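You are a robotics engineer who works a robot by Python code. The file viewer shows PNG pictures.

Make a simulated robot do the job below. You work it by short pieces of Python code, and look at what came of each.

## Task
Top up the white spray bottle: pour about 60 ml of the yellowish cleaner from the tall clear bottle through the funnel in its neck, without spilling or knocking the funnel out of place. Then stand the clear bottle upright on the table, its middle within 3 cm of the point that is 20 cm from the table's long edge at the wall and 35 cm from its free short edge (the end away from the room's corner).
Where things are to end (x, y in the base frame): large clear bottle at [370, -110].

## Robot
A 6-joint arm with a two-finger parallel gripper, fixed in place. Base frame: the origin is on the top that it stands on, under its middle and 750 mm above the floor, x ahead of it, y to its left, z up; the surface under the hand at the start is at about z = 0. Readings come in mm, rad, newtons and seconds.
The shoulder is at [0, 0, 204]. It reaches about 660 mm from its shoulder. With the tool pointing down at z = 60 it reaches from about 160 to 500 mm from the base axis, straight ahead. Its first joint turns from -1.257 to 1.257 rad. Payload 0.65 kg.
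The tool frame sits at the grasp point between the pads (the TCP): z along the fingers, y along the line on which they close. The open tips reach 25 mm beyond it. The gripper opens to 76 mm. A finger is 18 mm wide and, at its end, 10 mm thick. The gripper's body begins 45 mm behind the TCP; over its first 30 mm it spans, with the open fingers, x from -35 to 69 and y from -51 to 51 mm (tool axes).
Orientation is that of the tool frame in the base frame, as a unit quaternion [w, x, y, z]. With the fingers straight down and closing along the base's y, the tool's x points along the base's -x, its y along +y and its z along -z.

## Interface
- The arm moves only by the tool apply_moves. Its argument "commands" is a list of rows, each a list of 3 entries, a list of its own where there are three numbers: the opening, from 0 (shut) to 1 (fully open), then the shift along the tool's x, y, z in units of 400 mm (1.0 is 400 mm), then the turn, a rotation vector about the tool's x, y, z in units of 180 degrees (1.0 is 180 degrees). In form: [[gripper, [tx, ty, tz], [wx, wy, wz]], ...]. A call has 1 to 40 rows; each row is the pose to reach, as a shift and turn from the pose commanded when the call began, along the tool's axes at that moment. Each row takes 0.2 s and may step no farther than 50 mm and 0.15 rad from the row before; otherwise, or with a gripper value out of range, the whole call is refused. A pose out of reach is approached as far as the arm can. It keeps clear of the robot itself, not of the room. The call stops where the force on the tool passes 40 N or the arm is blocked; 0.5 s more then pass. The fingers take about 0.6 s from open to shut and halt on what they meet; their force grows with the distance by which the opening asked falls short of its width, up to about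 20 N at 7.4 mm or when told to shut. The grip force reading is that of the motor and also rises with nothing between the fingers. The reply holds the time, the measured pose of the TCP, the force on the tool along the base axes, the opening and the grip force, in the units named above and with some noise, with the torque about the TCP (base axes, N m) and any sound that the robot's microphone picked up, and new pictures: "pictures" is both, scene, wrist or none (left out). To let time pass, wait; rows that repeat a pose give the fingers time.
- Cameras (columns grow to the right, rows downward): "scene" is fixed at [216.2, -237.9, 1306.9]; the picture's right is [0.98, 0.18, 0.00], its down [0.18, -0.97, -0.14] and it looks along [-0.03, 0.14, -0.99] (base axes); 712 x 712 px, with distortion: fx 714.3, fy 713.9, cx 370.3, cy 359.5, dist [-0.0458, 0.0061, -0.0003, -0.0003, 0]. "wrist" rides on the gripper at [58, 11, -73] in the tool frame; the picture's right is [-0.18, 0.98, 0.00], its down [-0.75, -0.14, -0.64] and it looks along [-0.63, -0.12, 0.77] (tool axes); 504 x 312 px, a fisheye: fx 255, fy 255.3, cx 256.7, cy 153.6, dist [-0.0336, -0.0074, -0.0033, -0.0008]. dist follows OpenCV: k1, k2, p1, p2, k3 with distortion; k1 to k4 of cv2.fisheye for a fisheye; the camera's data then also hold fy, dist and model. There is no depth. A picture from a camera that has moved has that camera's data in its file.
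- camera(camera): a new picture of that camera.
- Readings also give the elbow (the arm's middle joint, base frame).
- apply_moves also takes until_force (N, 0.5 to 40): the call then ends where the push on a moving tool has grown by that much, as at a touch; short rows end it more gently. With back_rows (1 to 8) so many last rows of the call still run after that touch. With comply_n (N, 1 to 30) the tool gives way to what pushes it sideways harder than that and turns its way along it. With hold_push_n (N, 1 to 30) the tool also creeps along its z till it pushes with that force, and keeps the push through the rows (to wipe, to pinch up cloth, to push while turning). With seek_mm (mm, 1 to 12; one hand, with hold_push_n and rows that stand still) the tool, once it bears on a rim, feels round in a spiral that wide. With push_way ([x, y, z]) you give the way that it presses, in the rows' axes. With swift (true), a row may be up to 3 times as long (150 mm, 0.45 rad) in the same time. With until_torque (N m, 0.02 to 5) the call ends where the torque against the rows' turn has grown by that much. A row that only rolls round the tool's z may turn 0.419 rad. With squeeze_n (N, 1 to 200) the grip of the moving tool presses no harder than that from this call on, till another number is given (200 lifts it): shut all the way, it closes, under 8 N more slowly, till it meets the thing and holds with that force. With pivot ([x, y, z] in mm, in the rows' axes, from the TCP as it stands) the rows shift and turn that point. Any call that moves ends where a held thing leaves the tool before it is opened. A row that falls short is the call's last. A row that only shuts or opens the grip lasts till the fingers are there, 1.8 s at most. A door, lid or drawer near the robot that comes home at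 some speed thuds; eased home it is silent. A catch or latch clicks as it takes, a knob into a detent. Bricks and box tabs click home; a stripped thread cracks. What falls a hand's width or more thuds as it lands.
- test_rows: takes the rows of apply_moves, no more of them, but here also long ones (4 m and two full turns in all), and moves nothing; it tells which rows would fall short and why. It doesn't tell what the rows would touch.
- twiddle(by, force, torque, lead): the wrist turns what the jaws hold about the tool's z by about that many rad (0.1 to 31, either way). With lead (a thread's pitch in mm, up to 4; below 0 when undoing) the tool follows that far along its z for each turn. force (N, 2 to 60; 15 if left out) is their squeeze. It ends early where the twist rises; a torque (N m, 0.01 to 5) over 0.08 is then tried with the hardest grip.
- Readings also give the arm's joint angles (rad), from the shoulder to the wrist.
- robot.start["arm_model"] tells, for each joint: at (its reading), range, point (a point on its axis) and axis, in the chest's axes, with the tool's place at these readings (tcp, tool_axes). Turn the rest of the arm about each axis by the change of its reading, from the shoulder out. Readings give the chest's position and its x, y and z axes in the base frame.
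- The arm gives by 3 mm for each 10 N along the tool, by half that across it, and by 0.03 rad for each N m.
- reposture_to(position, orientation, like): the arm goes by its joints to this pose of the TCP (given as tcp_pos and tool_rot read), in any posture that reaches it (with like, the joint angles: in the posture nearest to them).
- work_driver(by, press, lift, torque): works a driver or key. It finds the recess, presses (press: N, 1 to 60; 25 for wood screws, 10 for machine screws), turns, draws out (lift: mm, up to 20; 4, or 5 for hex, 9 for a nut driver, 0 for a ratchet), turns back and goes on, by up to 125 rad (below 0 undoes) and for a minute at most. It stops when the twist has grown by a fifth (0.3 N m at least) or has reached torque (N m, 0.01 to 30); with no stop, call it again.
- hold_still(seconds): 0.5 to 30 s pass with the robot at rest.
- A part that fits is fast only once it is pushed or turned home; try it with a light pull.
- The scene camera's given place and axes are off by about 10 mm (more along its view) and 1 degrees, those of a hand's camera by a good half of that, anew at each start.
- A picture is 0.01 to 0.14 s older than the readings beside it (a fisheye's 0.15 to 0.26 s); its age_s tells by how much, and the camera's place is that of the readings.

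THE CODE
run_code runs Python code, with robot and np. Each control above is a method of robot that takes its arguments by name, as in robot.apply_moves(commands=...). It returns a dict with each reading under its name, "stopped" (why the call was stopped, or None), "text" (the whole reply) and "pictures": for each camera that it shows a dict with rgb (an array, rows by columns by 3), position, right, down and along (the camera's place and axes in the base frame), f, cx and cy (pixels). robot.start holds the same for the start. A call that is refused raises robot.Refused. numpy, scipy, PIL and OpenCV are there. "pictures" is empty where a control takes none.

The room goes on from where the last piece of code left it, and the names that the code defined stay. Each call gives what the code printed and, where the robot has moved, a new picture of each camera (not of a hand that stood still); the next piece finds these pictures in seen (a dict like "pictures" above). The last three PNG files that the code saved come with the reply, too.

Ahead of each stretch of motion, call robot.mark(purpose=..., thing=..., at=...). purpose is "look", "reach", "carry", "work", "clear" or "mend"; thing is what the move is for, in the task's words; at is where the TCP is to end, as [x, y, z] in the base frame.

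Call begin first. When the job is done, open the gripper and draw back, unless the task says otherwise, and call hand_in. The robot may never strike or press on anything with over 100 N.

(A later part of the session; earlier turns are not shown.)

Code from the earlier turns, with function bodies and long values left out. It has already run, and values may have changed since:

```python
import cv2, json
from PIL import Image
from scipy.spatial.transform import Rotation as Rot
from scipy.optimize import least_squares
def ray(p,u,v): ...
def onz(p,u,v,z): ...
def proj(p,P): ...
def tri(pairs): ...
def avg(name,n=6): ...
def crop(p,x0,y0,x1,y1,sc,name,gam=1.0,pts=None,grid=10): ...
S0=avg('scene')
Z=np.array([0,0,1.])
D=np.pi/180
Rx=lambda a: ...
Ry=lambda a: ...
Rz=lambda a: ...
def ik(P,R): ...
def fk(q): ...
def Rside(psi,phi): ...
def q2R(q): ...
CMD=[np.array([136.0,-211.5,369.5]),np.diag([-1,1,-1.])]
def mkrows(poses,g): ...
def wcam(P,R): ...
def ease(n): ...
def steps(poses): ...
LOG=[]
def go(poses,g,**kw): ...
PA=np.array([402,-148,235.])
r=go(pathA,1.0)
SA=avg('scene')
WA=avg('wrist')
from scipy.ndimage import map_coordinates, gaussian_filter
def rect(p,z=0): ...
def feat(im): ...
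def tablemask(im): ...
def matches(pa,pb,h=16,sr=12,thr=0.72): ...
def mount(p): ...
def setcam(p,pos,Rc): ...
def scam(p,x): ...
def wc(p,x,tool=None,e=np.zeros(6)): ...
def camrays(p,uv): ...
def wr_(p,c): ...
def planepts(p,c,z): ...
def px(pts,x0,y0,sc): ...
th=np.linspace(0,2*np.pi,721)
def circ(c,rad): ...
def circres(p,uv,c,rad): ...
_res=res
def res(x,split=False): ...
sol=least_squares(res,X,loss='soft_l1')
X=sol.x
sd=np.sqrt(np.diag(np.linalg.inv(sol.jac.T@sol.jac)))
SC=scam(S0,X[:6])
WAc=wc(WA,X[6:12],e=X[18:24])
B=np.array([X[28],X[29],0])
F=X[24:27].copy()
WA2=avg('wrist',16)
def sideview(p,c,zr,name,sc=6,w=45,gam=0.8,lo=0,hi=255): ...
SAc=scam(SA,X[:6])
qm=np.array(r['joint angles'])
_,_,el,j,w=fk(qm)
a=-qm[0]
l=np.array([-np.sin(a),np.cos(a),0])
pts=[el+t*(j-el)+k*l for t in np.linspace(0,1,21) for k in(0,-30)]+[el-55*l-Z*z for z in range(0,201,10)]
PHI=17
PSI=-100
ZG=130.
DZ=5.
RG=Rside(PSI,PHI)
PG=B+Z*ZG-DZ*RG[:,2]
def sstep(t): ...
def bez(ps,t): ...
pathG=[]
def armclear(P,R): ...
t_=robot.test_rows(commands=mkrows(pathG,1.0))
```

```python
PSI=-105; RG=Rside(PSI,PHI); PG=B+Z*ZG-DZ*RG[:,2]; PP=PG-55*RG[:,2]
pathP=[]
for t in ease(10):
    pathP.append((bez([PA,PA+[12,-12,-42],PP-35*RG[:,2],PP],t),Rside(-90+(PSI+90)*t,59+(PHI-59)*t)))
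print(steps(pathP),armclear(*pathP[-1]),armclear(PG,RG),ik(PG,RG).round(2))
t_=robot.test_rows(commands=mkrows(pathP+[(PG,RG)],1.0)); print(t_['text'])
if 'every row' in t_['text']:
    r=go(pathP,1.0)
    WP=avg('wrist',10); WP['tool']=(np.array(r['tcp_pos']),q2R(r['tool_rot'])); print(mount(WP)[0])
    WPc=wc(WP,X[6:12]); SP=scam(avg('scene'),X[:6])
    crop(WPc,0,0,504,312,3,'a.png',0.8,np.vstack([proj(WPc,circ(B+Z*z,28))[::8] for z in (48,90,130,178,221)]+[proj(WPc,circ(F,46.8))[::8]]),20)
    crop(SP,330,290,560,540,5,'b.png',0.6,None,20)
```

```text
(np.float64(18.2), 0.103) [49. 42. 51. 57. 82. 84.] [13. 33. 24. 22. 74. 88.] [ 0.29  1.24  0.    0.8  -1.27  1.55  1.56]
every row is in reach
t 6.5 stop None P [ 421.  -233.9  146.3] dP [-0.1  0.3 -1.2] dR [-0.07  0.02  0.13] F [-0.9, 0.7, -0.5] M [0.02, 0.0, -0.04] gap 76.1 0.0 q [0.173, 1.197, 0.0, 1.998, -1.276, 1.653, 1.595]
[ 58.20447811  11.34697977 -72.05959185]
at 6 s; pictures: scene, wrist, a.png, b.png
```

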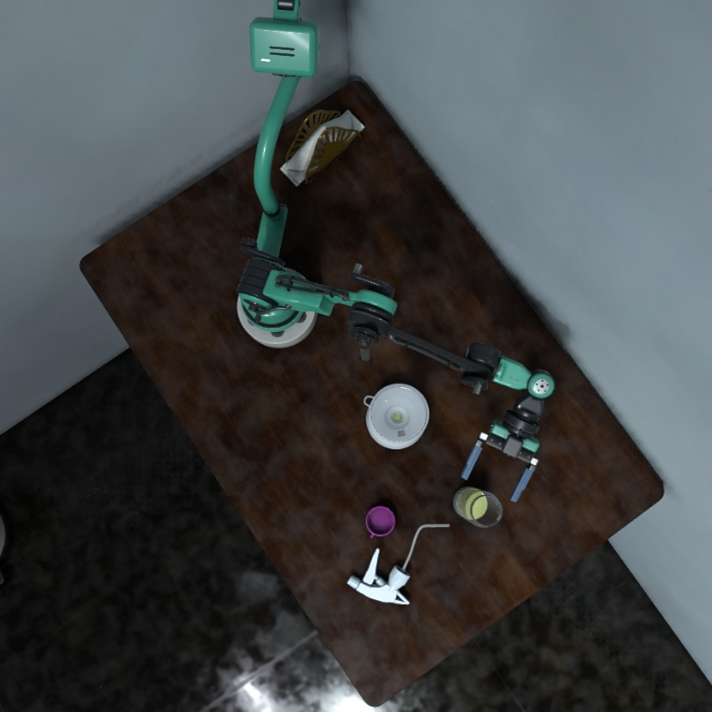

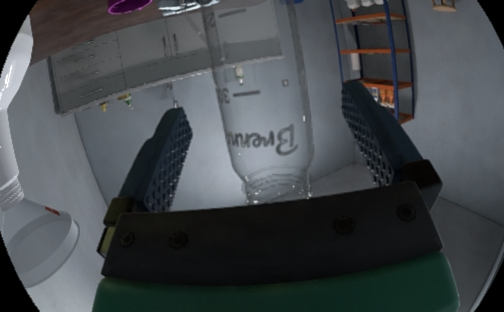

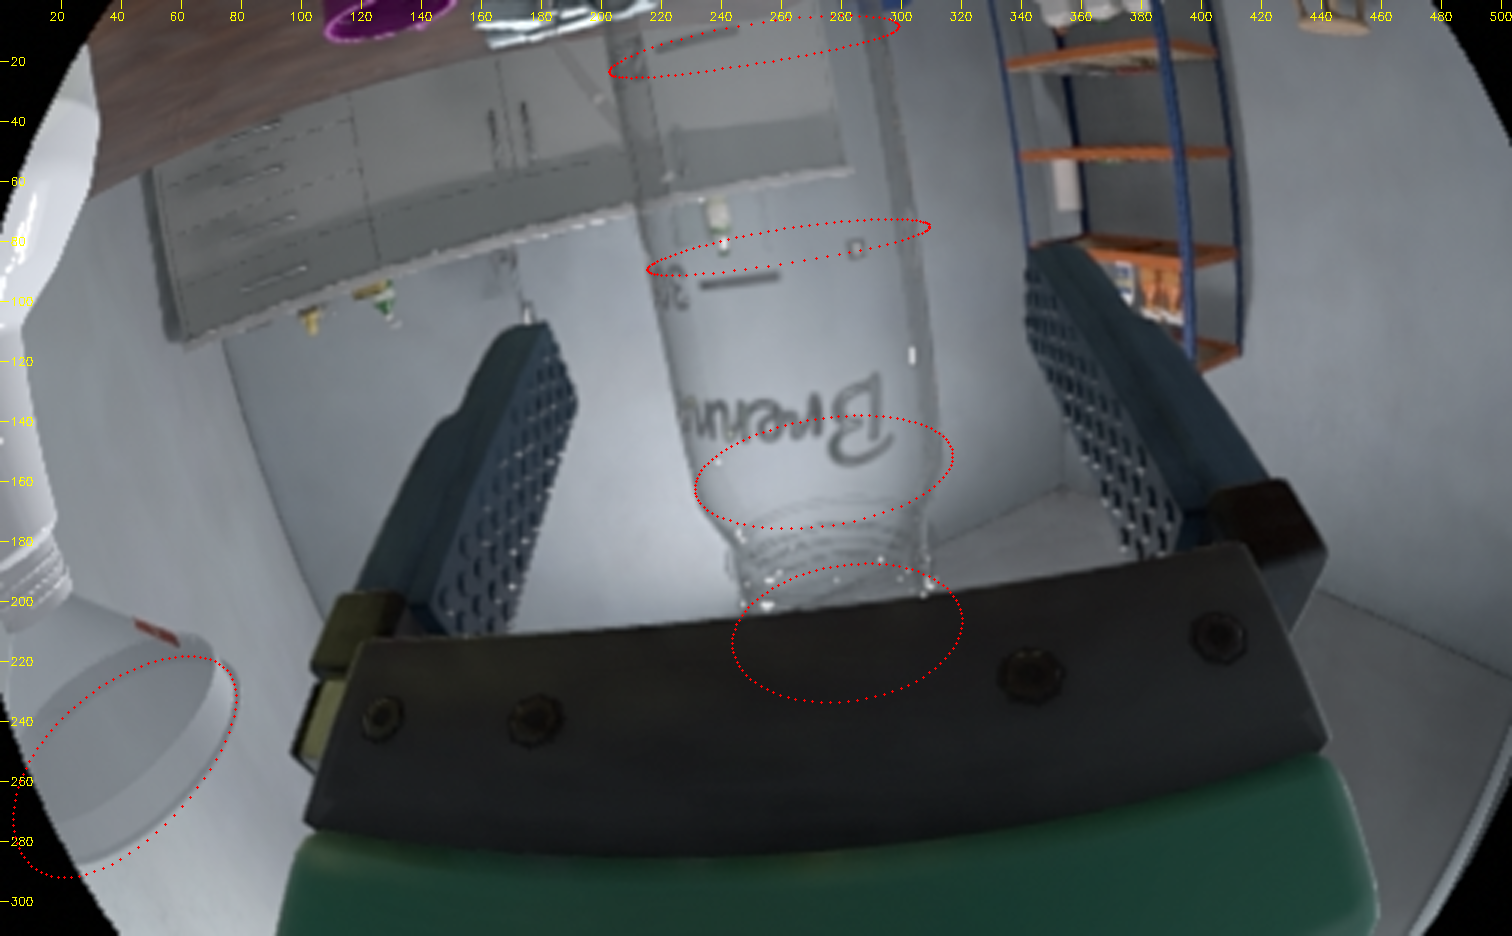

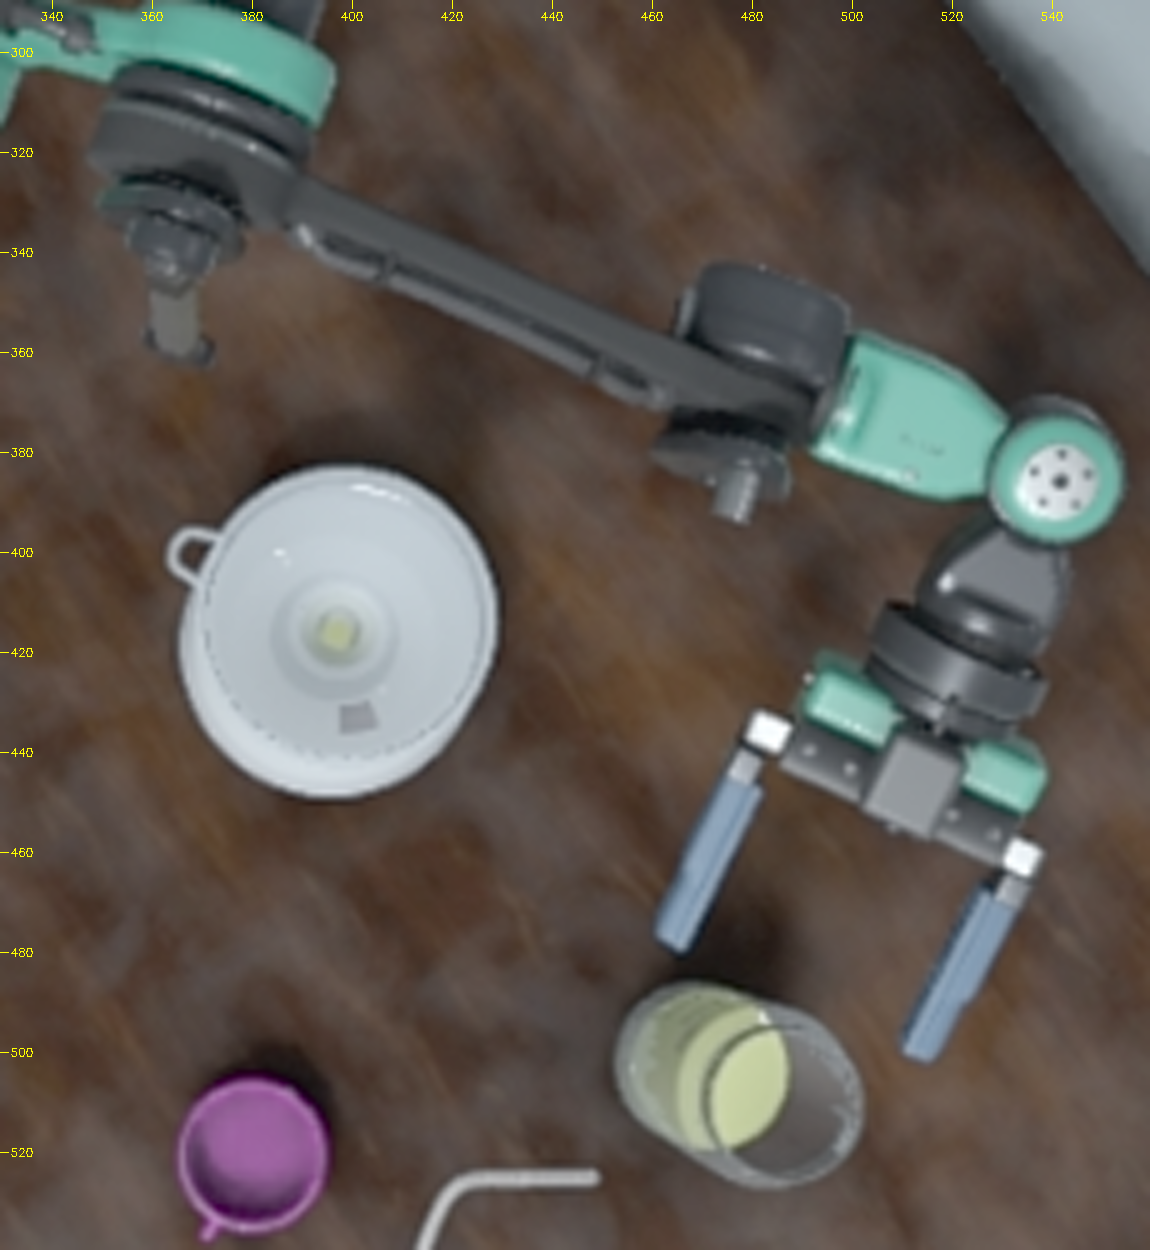

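```python
def oncyl(p,u,v,c,rad,near=True):
    d=ray(p,u,v); o=p['position']-c; a=d[:2]@d[:2]; b=2*o[:2]@d[:2]; cc=o[:2]@o[:2]-rad**2
    t=(-b+(-1 if near else 1)*np.sqrt(b*b-4*a*cc))/2/a; return p['position']+t*d
for uv in [(234,94.5),(258,91.5),(219,17),(244,10.5)]: print(oncyl(WPc,*uv,B,28).round(1))
PG2=PG+Z*1.0
pathI=[(PP+(PG2-PP)*t,RG) for t in ease(5)]
r=go(pathI+[(PG2,RG)],[1,1,1,1,1,0.0])
r=LOG[-1]
WG=avg('wrist',8); WG['tool']=(np.array(r['tcp_pos']),q2R(r['tool_rot'])); print(mount(WG)[0])
WGc=wc(WG,X[6:12]); SG=scam(avg('scene'),X[:6])
crop(WGc,0,0,504,312,3,'a.png',0.8,np.vstack([proj(WGc,circ(B+Z*z,28))[::8] for z in (90,130,160)]+[proj(WGc,circ(F,46.8))[::8]]),20)
crop(SG,330,310,560,540,5,'b.png',0.6,None,20)
```

```text
[ 399.  -262.6  131.9]
[ 412.  -262.2  131.7]
[ 398.6 -262.7   91.1]
[ 412.1 -262.2   91. ]
t 9.0 stop None P [ 407.9 -285.1  131.9] dP [ 0.4 -0.1 -0.6] dR [-0.07  0.02  0.13] F [-0.4, -0.4, 0.3] M [-0.01, -0.01, -0.03] gap 55.1 19.9 q [0.288, 1.23, 0.0, 2.042, -1.276, 1.543, 1.562]
[ 57.06606912  10.8755853  -71.41012113]
at 9 s; pictures: scene, wrist, a.png, b.png
```

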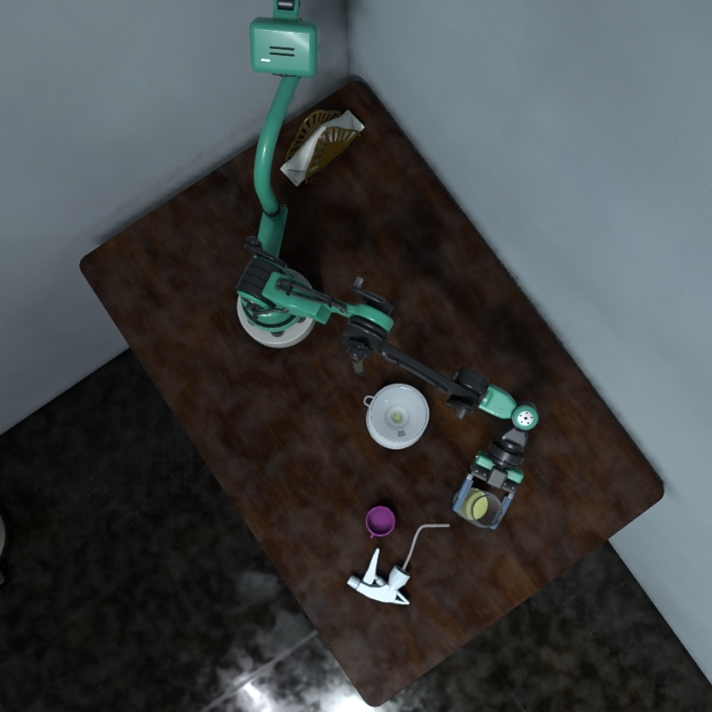

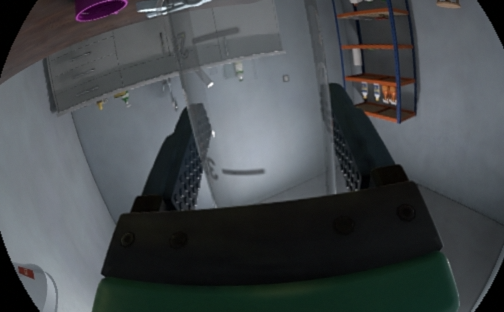

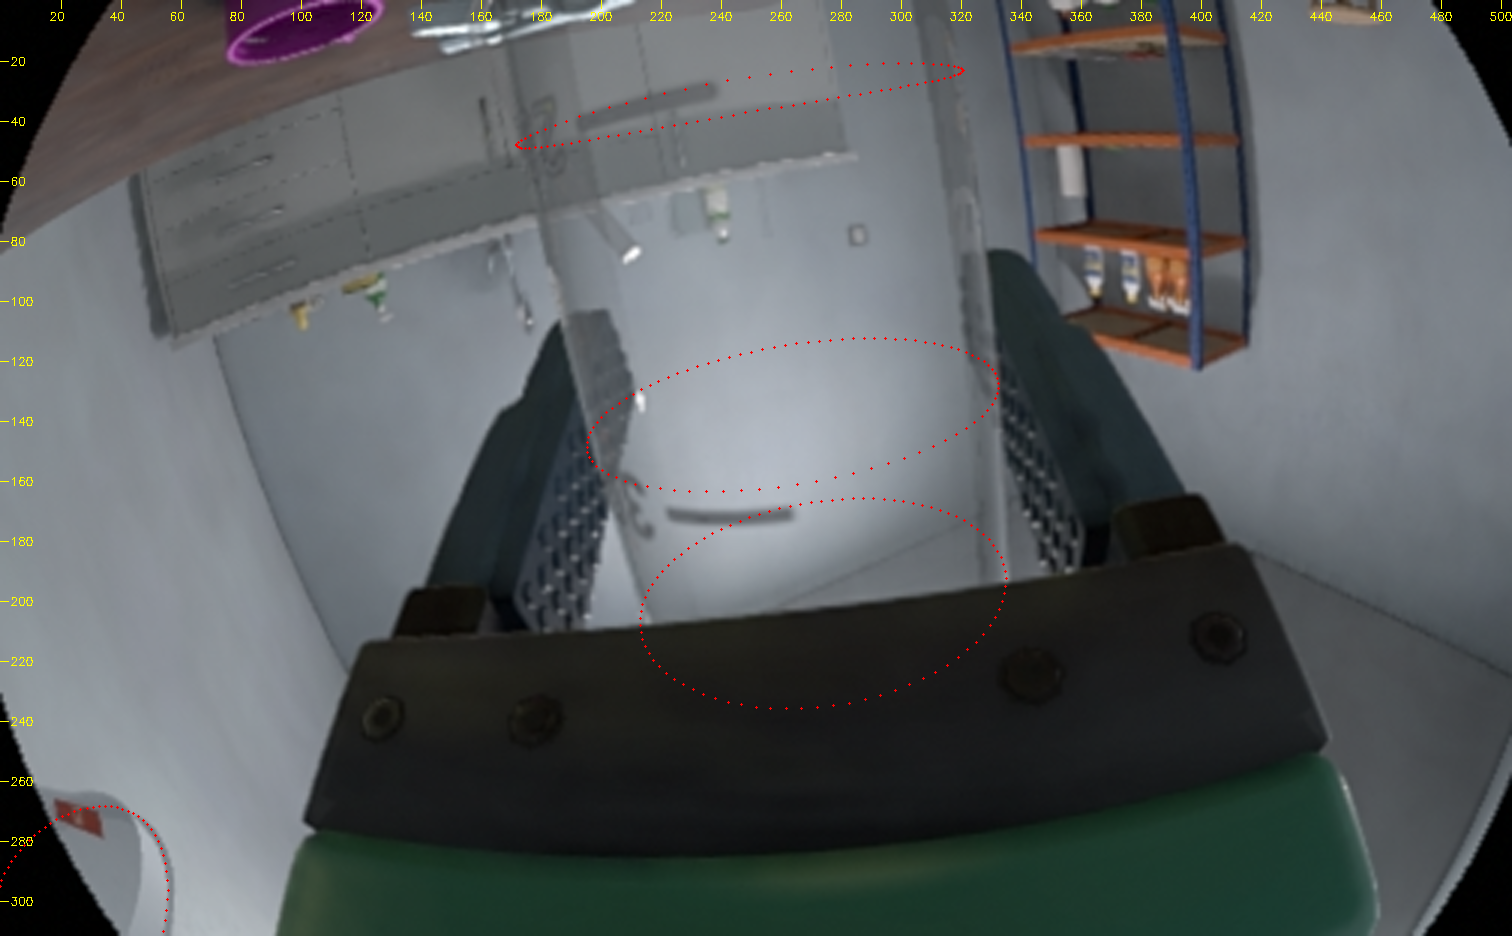

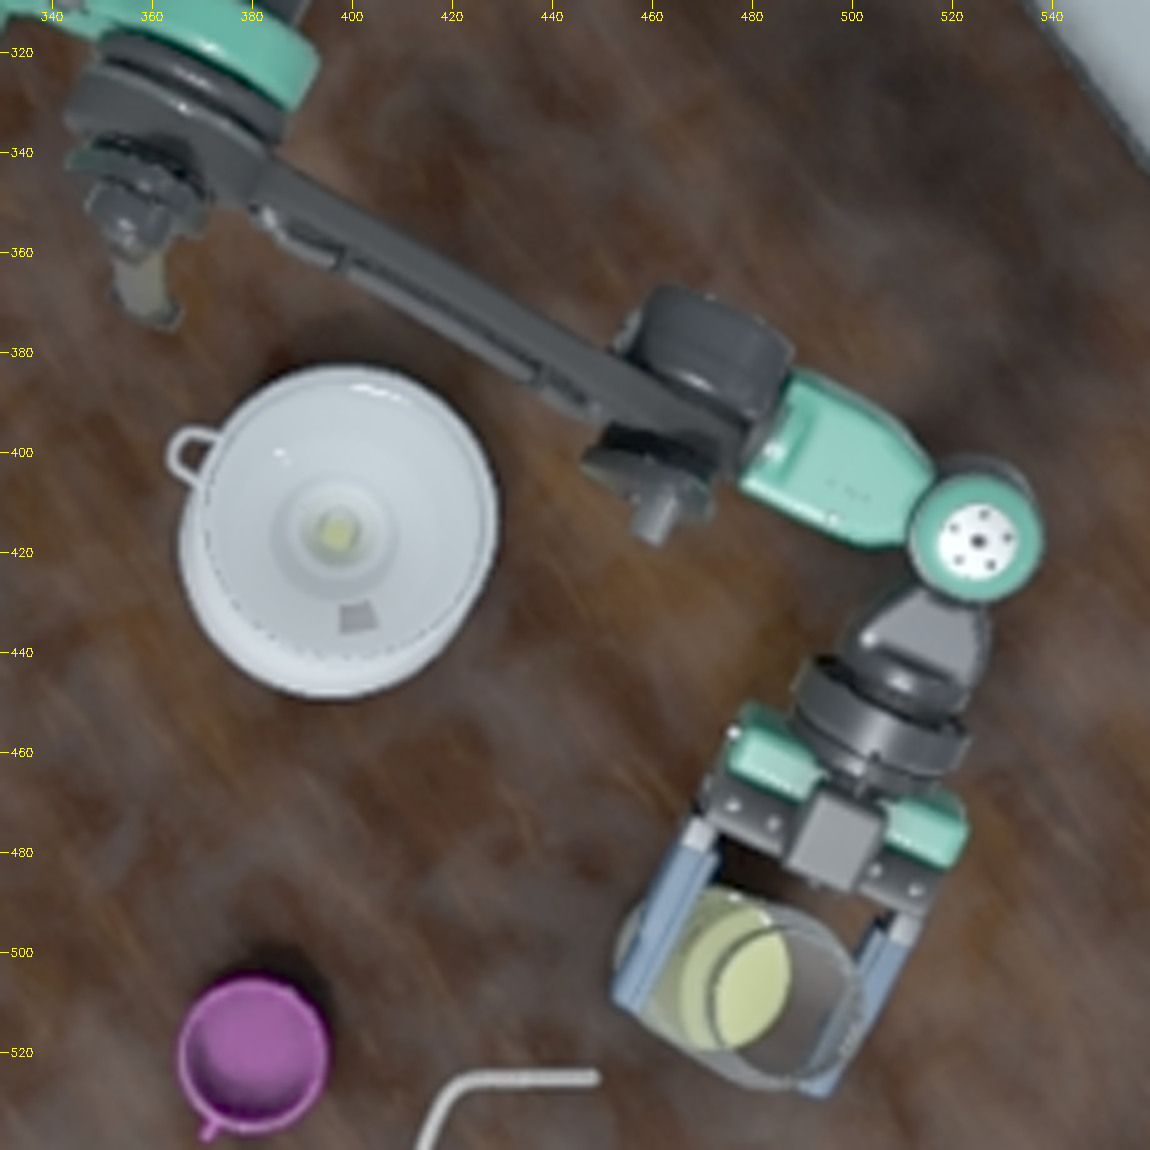

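```python
Pg,Rg=WG['tool']
Bt=Rg.T@(B+np.array([0.8,-0.2,0])-Pg); Ut=Rg.T@Z   # bottle foot and axis in the tool frame
print(Bt,Ut)
HB=221.; RN=21.; RI=27.; Z0=2.
zz=np.arange(0.25,HB,0.5)
def prof(ri=RI,rn=RN): return np.interp(zz,[0,Z0,Z0+.01,Z0+3,178,186,192,HB],[0,0,ri-3,ri,ri,ri-2.5,rn,rn])
def seg(rr,d):
    d=np.clip(d,0,2*rr); rr=np.maximum(rr,1e-6); return rr**2*np.arccos(np.clip(1-d/rr,-1,1))-(rr-d)*np.sqrt(np.maximum(2*rr*d-d*d,0))
def vol(tau,h,ri=RI,rn=RN):
    # h: level above the lip
    rr=prof(ri,rn); t=tau*D; y=-rn+(h+(HB-zz)*np.cos(t))/np.sin(t)
    return seg(rr,y+rr).sum()*0.5/1000
print('V0',(np.pi*prof()[zz<48]**2).sum()*.5/1000)
for tau in (76,78,80,82,83,84,85,86,87,88,89,90,91,92): print(tau,[round(vol(tau,h)) for h in(0,1,2,3,4)])
def pourR(b,tau,chi):
    # b: bearing of the bottle's top; chi: roll of the hand about the bottle's axis
    u=np.array([np.cos(b*D)*np.sin(tau*D),np.sin(b*D)*np.sin(tau*D),np.cos(tau*D)])
    h=np.array([np.cos((b+90)*D),np.sin((b+90)*D),0])
    Rup=Rz((b+90-PSI)*D)@Rg
    return Rot.from_rotvec(u*(-chi*D)).as_matrix()@Rot.from_rotvec(h*tau*D).as_matrix()@Rup,u
def pourpose(b,tau,chi,lip):
    R,u=pourR(b,tau,chi); dn=np.array([np.cos(b*D)*np.cos(tau*D),np.sin(b*D)*np.cos(tau*D),-np.sin(tau*D)])
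    M=lip-RN*dn; return M-R@(Bt+HB*Ut),R
def botclear(P,R):
    u=R@Ut; f=P+R@Bt; a=np.cross(u,[1,0,0.01]); a/=np.linalg.norm(a); c=np.cross(u,a)
    hs=np.arange(0,222,3.); ro=np.interp(hs,[0,178,192,195,199,202,221],[28.3,28.3,23,25,25,24,23])
    pts=(f+hs[:,None,None]*u+ro[:,None,None]*(np.cos(th[::20])[None,:,None]*a+np.sin(th[::20])[None,:,None]*c)).reshape(-1,3)
    rr=np.hypot(*(pts-F)[:,:2].T); d1=np.hypot(np.maximum(rr-47.5,0),np.maximum(pts[:,2]-199,0)); d2=np.hypot(np.maximum(rr-56,0),np.maximum(pts[:,2]-75,0))
    return round(min(d1.min(),d2.min()),1),round(pts[:,2].min())
for b in(-150,-145,-140):
  for chi in (-20,20,25):
    dirb=np.array([np.cos(b*D),np.sin(b*D),0])
    for tau in(80,92):
        P,R=pourpose(b,tau,chi,F-14*dirb+Z*20); print(b,chi,tau,P.round(),R[:,2].round(2),ik(P,R).round(2),armclear(P,R),botclear(P,R))
```

```text
[124.79842162   0.44145138  42.96036865] [-0.95666429 -0.00009796 -0.29119312]
V0 104.61247394095295
76 [298, 307, 315, 323, 331]
78 [265, 275, 284, 294, 303]
80 [225, 235, 245, 256, 266]
82 [181, 192, 202, 213, 223]
83 [159, 170, 180, 191, 201]
84 [138, 148, 158, 169, 179]
85 [116, 126, 136, 147, 157]
86 [96, 105, 115, 125, 135]
87 [76, 85, 94, 104, 114]
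88 [57, 66, 75, 84, 93]
89 [40, 48, 56, 65, 74]
90 [25, 32, 39, 47, 56]
91 [13, 18, 25, 32, 39]
92 [5, 9, 13, 19, 25]
-150 -20 80 [ 340. -111.  222.] [ 0.75 -0.61  0.27] [ 0.05  0.54  0.    2.54 -2.02  0.68 -3.06] [134. 116. 111.  81.   4.  30.] (np.float64(8.3), 173)
-150 -20 92 [ 338. -112.  241.] [ 0.69 -0.64  0.34] [ 0.03  0.48  0.    2.51 -2.07  0.78 -2.84] [131. 125. 106.  83.  12.  39.] (np.float64(16.3), 213)
-150 20 80 [ 340. -110.  225.] [ 0.65 -0.66 -0.37] [ 0.   -0.16  0.    2.34 -1.06  0.86  2.72] [152. 236. 119. 117.  27.  43.] (np.float64(8.3), 173)
-150 20 92 [ 337. -112.  244.] [ 0.71 -0.63 -0.31] [ 0.03 -0.27  0.    2.37 -1.09  0.75  2.92] [162. 258. 131. 118.  31.  49.] (np.float64(16.3), 213)
-150 25 80 [ 340. -110.  225.] [ 0.62 -0.64 -0.45] [ 0.01 -0.18  0.    2.28 -0.96  0.89  2.67] [156. 240. 122. 122.  30.  44.] (np.float64(8.3), 173)
-150 25 92 [ 337. -112.  244.] [ 0.7  -0.6  -0.39] [ 0.06 -0.3   0.    2.31 -0.96  0.75  2.84] [167. 265. 136. 123.  34.  50.] (np.float64(16.3), 213)
-145 -20 80 [ 335. -103.  222.] [ 0.8  -0.54  0.27] [ 0.07  0.53  0.    2.6  -2.09  0.59 -2.98] [143. 116. 122.  81.   4.  30.] (np.float64(8.4), 173)
-145 -20 92 [ 332. -105.  241.] [ 0.74 -0.58  0.34] [ 0.04  0.46  0.    2.58 -2.13  0.69 -2.76] [140. 128. 117.  83.  12.  39.] (np.float64(16.3), 213)
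-145 20 80 [ 335. -103.  225.] [ 0.7  -0.6  -0.37] [ 0.01 -0.24  0.    2.41 -1.02  0.78  2.65] [159. 252. 128. 117.  27.  43.] (np.float64(8.4), 173)
-145 20 92 [ 332. -105.  244.] [ 0.76 -0.56 -0.31] [ 0.05 -0.36  0.    2.43 -1.03  0.66  2.84] [170. 275. 140. 118.  31.  49.] (np.float64(16.3), 213)
-145 25 80 [ 335. -103.  225.] [ 0.68 -0.59 -0.45] [ 0.02 -0.26  0.    2.34 -0.91  0.81  2.6 ] [163. 256. 131. 122.  30.  44.] (np.float64(8.4), 173)
-145 25 92 [ 332. -105.  244.] [ 0.75 -0.54 -0.39] [ 0.08 -0.38  0.    2.37 -0.88  0.67  2.74] [174. 281. 145. 123.  34.  50.] (np.float64(16.3), 213)
-140 -20 80 [329. -96. 222.] [ 0.84 -0.47  0.27] [ 0.1   0.54  0.    2.67 -2.19  0.49 -2.86] [151. 116. 133.  81.   4.  30.] (np.float64(8.4), 173)
-140 -20 92 [327. -98. 241.] [ 0.79 -0.51  0.34] [ 0.07  0.45  0.    2.65 -2.21  0.6  -2.66] [149. 130. 128.  83.  12.  39.] (np.float64(16.3), 213)
-140 20 80 [329. -96. 225.] [ 0.75 -0.54 -0.37] [ 0.03 -0.33  0.    2.47 -0.95  0.69  2.57] [167. 269. 137. 117.  27.  43.] (np.float64(8.4), 173)
-140 20 92 [326. -98. 244.] [ 0.81 -0.49 -0.31] [ 0.08 -0.45  0.    2.48 -0.94  0.56  2.72] [177. 293. 150. 118.  31.  49.] (np.float64(16.3), 213)
-140 25 80 [329. -96. 225.] [ 0.72 -0.53 -0.45] [ 0.04 -0.35  0.    2.4  -0.84  0.73  2.5 ] [170. 272. 140. 122.  30.  44.] (np.float64(8.4), 173)
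-140 25 92 [327. -98. 244.] [ 0.79 -0.47 -0.39] [ 0.1  -0.47  0.    2.41 -0.78  0.58  2.61] [181. 297. 154. 123.  34.  50.] (np.float64(16.3), 213)
at 9 s; pictures: none, as the robot has not moved
```

```python
BB=-143.; CHI=20.; dirb=np.array([np.cos(BB*D),np.sin(BB*D),0])
def lipat(tau): return F-dirb*np.interp(tau,[76,86],[19,14])+Z*np.interp(tau,[76,85,92],[27,17,15])
P76,R76=pourpose(BB,76,CHI,lipat(76)); print(P76)
pathC=[]
Pc0=CMD[0].copy(); Rerr=CMD[1]@Rg.T
for t in ease(24):
    tau=76*sstep((t-0.22)/0.78*0.9)/sstep(0.9); b=-175+(BB+175)*sstep((t-0.05)/0.9)
    R,_=pourR(b,tau,CHI)
    pathC.append((bez([Pc0,Pc0+[2,4,75],[415,-130,222],P76],t),R))
print(steps(pathC))
for P,R in pathC: print(P.round(),round(np.arccos((R@Ut)[2].clip(-1,1))/D),ik(P,R).round(2),armclear(P,R),botclear(P,R))
ext=[pourpose(BB,tau,CHI,lipat(tau)) for tau in(80,85,88,92,94)]
for P,R in ext: print(P.round(),ik(P,R).round(2),armclear(P,R),botclear(P,R))
print(robot.test_rows(commands=mkrows(pathC+ext,0.0))['text'])
```

```text
[336.82080064 -96.66748467 225.68911652]
(np.float64(15.2), 0.136)
[ 408. -285.  137.] 0 [ 0.28  1.22  0.    0.81 -1.28  1.55  1.56] [15. 36. 24. 23. 74. 87.] (np.float64(113.7), 5)
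[ 408. -284.  142.] 0 [ 0.28  1.2   0.    0.81 -1.28  1.55  1.56] [18. 37. 24. 23. 75. 87.] (np.float64(113.3), 10)
[ 408. -282.  148.] 0 [ 0.28  1.18  0.    0.82 -1.28  1.55  1.56] [22. 39. 24. 24. 76. 86.] (np.float64(112.3), 16)
[ 408. -279.  154.] 0 [ 0.27  1.15  0.    0.84 -1.28  1.55  1.57] [26. 41. 24. 25. 77. 85.] (np.float64(110.8), 23)
[ 408. -275.  161.] 0 [ 0.26  1.12  0.    0.87 -1.28  1.55  1.56] [32. 44. 24. 27. 78. 83.] (np.float64(108.5), 30)
[ 408. -269.  169.] 0 [ 0.25  1.08  0.    0.92 -1.28  1.54  1.56] [38. 48. 23. 31. 76. 80.] (np.float64(105.3), 37)
[ 408. -261.  176.] 0 [ 0.24  1.02  0.    0.98 -1.27  1.54  1.56] [45. 53. 22. 36. 73. 77.] (np.float64(101.3), 44)
[ 408. -252.  183.] 1 [ 0.22  0.96  0.    1.06 -1.27  1.52  1.57] [52. 59. 22. 42. 69. 72.] (np.float64(98.0), 50)
[ 407. -241.  189.] 4 [ 0.2   0.88  0.    1.16 -1.25  1.49  1.61] [60. 68. 24. 49. 64. 67.] (np.float64(96.6), 56)
[ 406. -229.  195.] 8 [ 0.17  0.79  0.    1.27 -1.23  1.44  1.66] [66. 79. 29. 58. 59. 62.] (np.float64(92.3), 61)
[ 405. -216.  201.] 13 [ 0.15  0.7   0.    1.39 -1.2   1.39  1.73] [74. 92. 36. 68. 54. 56.] (np.float64(85.5), 66)
[ 402. -202.  206.] 19 [ 0.13  0.59  0.    1.5  -1.17  1.33  1.81] [ 82. 107.  44.  78.  49.  50.] (np.float64(78.7), 72)
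[ 399. -188.  210.] 26 [ 0.11  0.49  0.    1.62 -1.13  1.25  1.89] [ 91. 123.  53.  88.  45.  45.] (np.float64(71.7), 79)
[ 395. -173.  214.] 33 [ 0.09  0.39  0.    1.74 -1.1   1.18  1.98] [100. 140.  62.  96.  41.  42.] (np.float64(64.4), 87)
[ 391. -160.  216.] 41 [ 0.08  0.29  0.    1.84 -1.06  1.1   2.07] [109. 157.  71. 102.  34.  39.] (np.float64(56.9), 97)
[ 385. -147.  219.] 48 [ 0.06  0.2   0.    1.94 -1.04  1.03  2.16] [117. 173.  80. 106.  29.  39.] (np.float64(49.4), 108)
[ 379. -136.  221.] 54 [ 0.05  0.12  0.    2.03 -1.01  0.96  2.23] [125. 188.  88. 109.  25.  39.] (np.float64(42.6), 119)
[ 373. -126.  222.] 60 [ 0.04  0.04  0.    2.11 -1.    0.91  2.31] [132. 202.  96. 111.  22.  41.] (np.float64(36.4), 130)
[ 366. -118.  223.] 64 [ 0.03 -0.02  0.    2.18 -0.99  0.86  2.37] [138. 213. 103. 113.  21.  43.] (np.float64(30.8), 140)
[ 359. -111.  224.] 68 [ 0.02 -0.08  0.    2.24 -0.98  0.83  2.43] [144. 223. 110. 114.  22.  46.] (np.float64(25.8), 148)
[ 353. -106.  225.] 71 [ 0.01 -0.13  0.    2.29 -0.99  0.81  2.48] [149. 232. 116. 116.  24.  46.] (np.float64(21.7), 154)
[ 347. -102.  225.] 73 [ 0.   -0.17  0.    2.33 -0.99  0.81  2.52] [154. 239. 121. 118.  26.  46.] (np.float64(18.6), 159)
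[341. -99. 225.] 75 [-0.   -0.21  0.    2.36 -1.    0.8   2.55] [158. 245. 125. 120.  28.  46.] (np.float64(16.0), 163)
[337. -97. 226.] 76 [-0.01 -0.24  0.    2.39 -1.    0.8   2.57] [161. 250. 129. 122.  30.  45.] (np.float64(14.2), 165)
[335. -98. 228.] [ 0.01 -0.27  0.    2.41 -1.    0.75  2.63] [163. 257. 131. 119.  29.  46.] (np.float64(12.0), 176)
[ 332. -100.  230.] [ 0.03 -0.31  0.    2.44 -0.99  0.69  2.69] [165. 266. 135. 116.  29.  46.] (np.float64(9.1), 189)
[ 331. -101.  234.] [ 0.05 -0.34  0.    2.45 -0.99  0.66  2.74] [167. 271. 138. 115.  29.  47.] (np.float64(10.1), 200)
[ 330. -102.  239.] [ 0.06 -0.38  0.    2.46 -1.    0.62  2.8 ] [170. 279. 142. 115.  30.  49.] (np.float64(11.5), 208)
[ 329. -102.  242.] [ 0.07 -0.39  0.    2.47 -1.    0.6   2.83] [172. 283. 144. 115.  30.  50.] (np.float64(12.4), 210)
every row is in reach
at 9 s; pictures: scene, wrist
```

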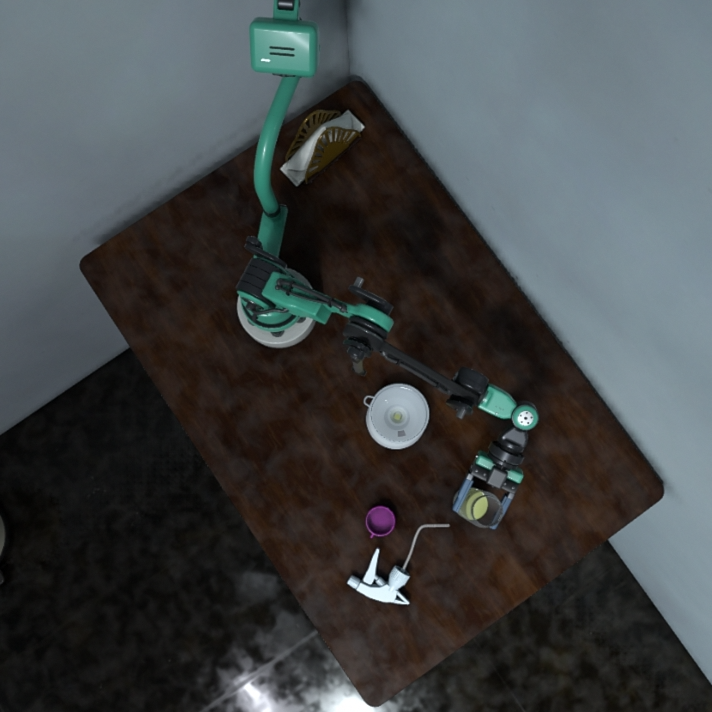

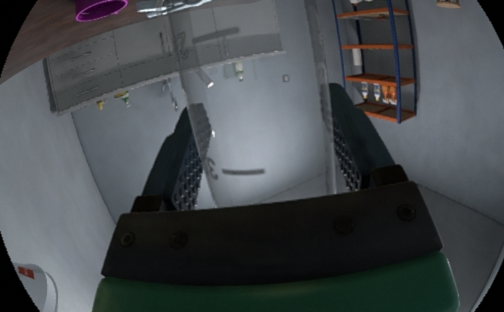

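```python
pathC=[]
for t in ease(28):
    tau=76*sstep((t-0.22)/0.78*0.9)/sstep(0.9); b=-175+(BB+175)*sstep((t-0.05)/0.9)
    R,_=pourR(b,tau,CHI)
    pathC.append((bez([Pc0,Pc0+[2,6,75],[417,-125,222],P76],t),R))
print(steps(pathC))
robot.mark(purpose='carry',thing='tall clear bottle to the funnel',at=P76.round().tolist())
r=go(pathC,0.0)
h=robot.hold_still(seconds=3); print(h['text'])
def look(r,n=6):
    W=avg('wrist',n); W['tool']=(np.array(r['tcp_pos']),q2R(r['tool_rot']))
    return wc(W,X[6:12]),scam(avg('scene',n),X[:6])
def ring(P,R,hh,rad):
    u=R@Ut; a=np.cross(u,[1,0,0.01]); a/=np.linalg.norm(a); c=np.cross(u,a)
    return P+R@Bt+hh*u+rad*(np.cos(th[::12])[:,None]*a+np.sin(th[::12])[:,None]*c)
W76,S76=look(h); P,R=W76['tool']; print('tilt',np.arccos((R@Ut)[2])/D)
crop(W76,0,0,504,312,3,'a.png',0.8,np.vstack([proj(W76,ring(P,R,z,28)) for z in (91,132,160)]+[proj(W76,circ(F,46.8))[::8]]),20)
crop(S76,355,290,555,460,7,'b.png',0.7,np.vstack([proj(S76,ring(P,R,z,rad)) for z,rad in ((0,28),(178,28),(221,22.5))]),20)
```

```text
(np.float64(13.1), 0.116)
t 15.1 stop None P [337.6 -97.9 224.6] dP [ 0.8 -1.2 -1.1] dR [-0.02 -0.13 -0.05] F [0.0, 0.8, -1.3] M [-0.04, 0.12, -0.03] gap 55.1 20.0 q [-0.005, -0.237, 0.0, 2.154, -1.0, 0.792, 2.573]
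clock: 18.1
tcp_pos: [336.9, -97.1, 224.7]
tool_rot: [0.518, 0.728, 0.404, 0.196]
force: [-0.3, -0.3, -1.4]
mean force: [0.12, -0.07, -1.49]
moment: [-0.03, 0.1, -0.01]
finger_gap: 55.1
finger_force: 19.7
joint angles: [-0.007, -0.239, 0.0, 2.152, -1.002, 0.796, 2.574]
elbow: [-47.7, -1.6, 397.4]
chest position: [-0.3, -0.0, 204.2]
chest axes: [[1.0, 0.0, 0.0], [0.0, 1.0, 0.0], [0.0, 0.0, 1.0]]
tilt 76.1219255226794
at 18 s; pictures: scene, wrist, a.png, b.png
```

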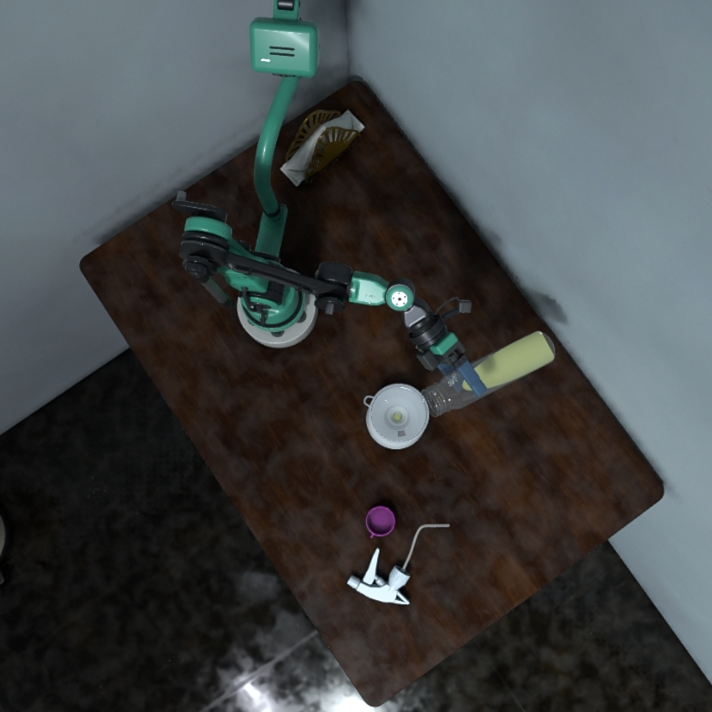

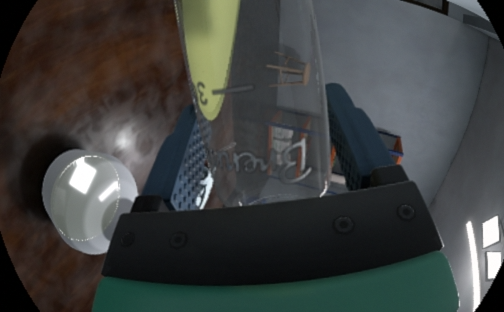

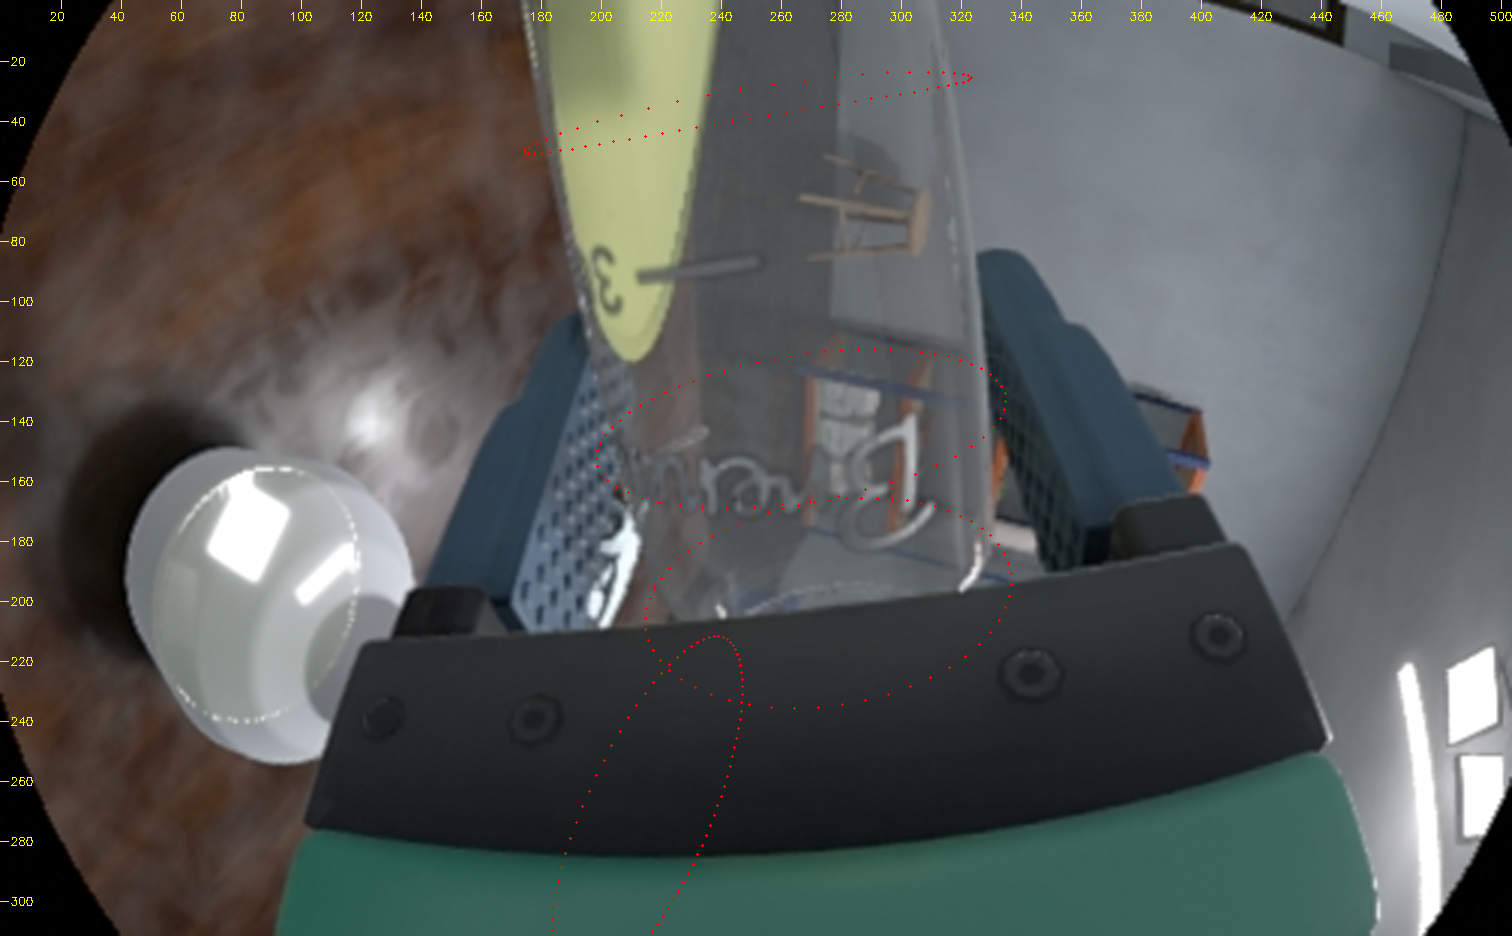

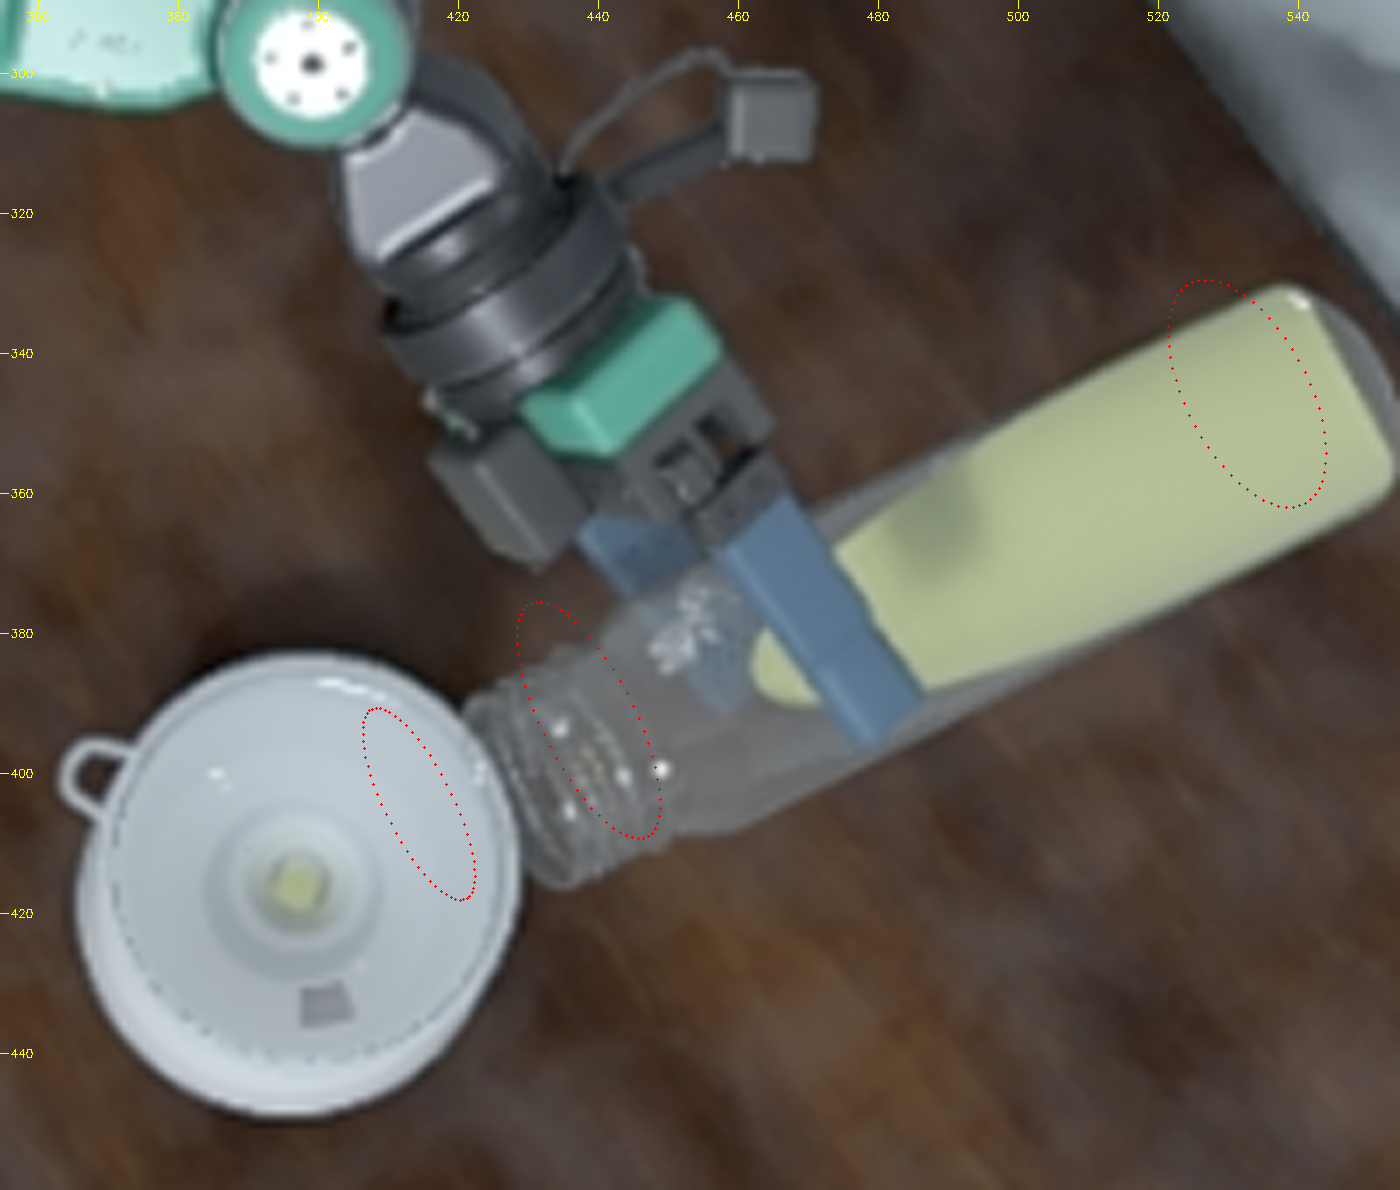

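```python
h2=robot.hold_still(seconds=2); print(h2['text'])
W76b,S76b=look(h2,8)
d=np.abs(W76b['rgb']-W76['rgb']).mean(2); print(d[60:200,200:330].mean(),d[220:280,150:400].mean())
def shift(a,b,x0,y0,x1,y1):
    A=a['rgb'][y0:y1,x0:x1].mean(2).astype(np.float32);Bm=b['rgb'][y0:y1,x0:x1].mean(2).astype(np.float32)
    w=np.eye(2,3,dtype=np.float32); cv2.findTransformECC(A,Bm,w,cv2.MOTION_TRANSLATION); return w[:,2]
print(shift(W76,W76b,226,78,262,100),shift(W76,W76b,192,78,212,108))
crop(W76b,155,0,355,215,6,'a.png',0.8)
crop(WGc,155,0,355,215,6,'b.png',0.8)
crop(S76b,410,320,565,425,9,'c.png',0.6)
```

```text
clock: 20.1
tcp_pos: [336.9, -97.1, 224.7]
tool_rot: [0.518, 0.728, 0.404, 0.196]
force: [0.3, -0.2, -1.8]
mean force: [0.0, 0.0, -1.5]
moment: [-0.06, 0.12, -0.03]
finger_gap: 55.1
finger_force: 20.4
joint angles: [-0.007, -0.239, 0.0, 2.152, -1.002, 0.796, 2.574]
elbow: [-47.7, -1.6, 397.4]
chest position: [-0.3, -0.0, 204.2]
chest axes: [[1.0, 0.0, 0.0], [0.0, 1.0, 0.0], [0.0, 0.0, 1.0]]
3.392416056166056 1.332549074074074
[-0.01448584  0.00314354] [ 0.00491633 -0.00635171]
at 20 s; pictures: scene, wrist, a.png, b.png, c.png
```

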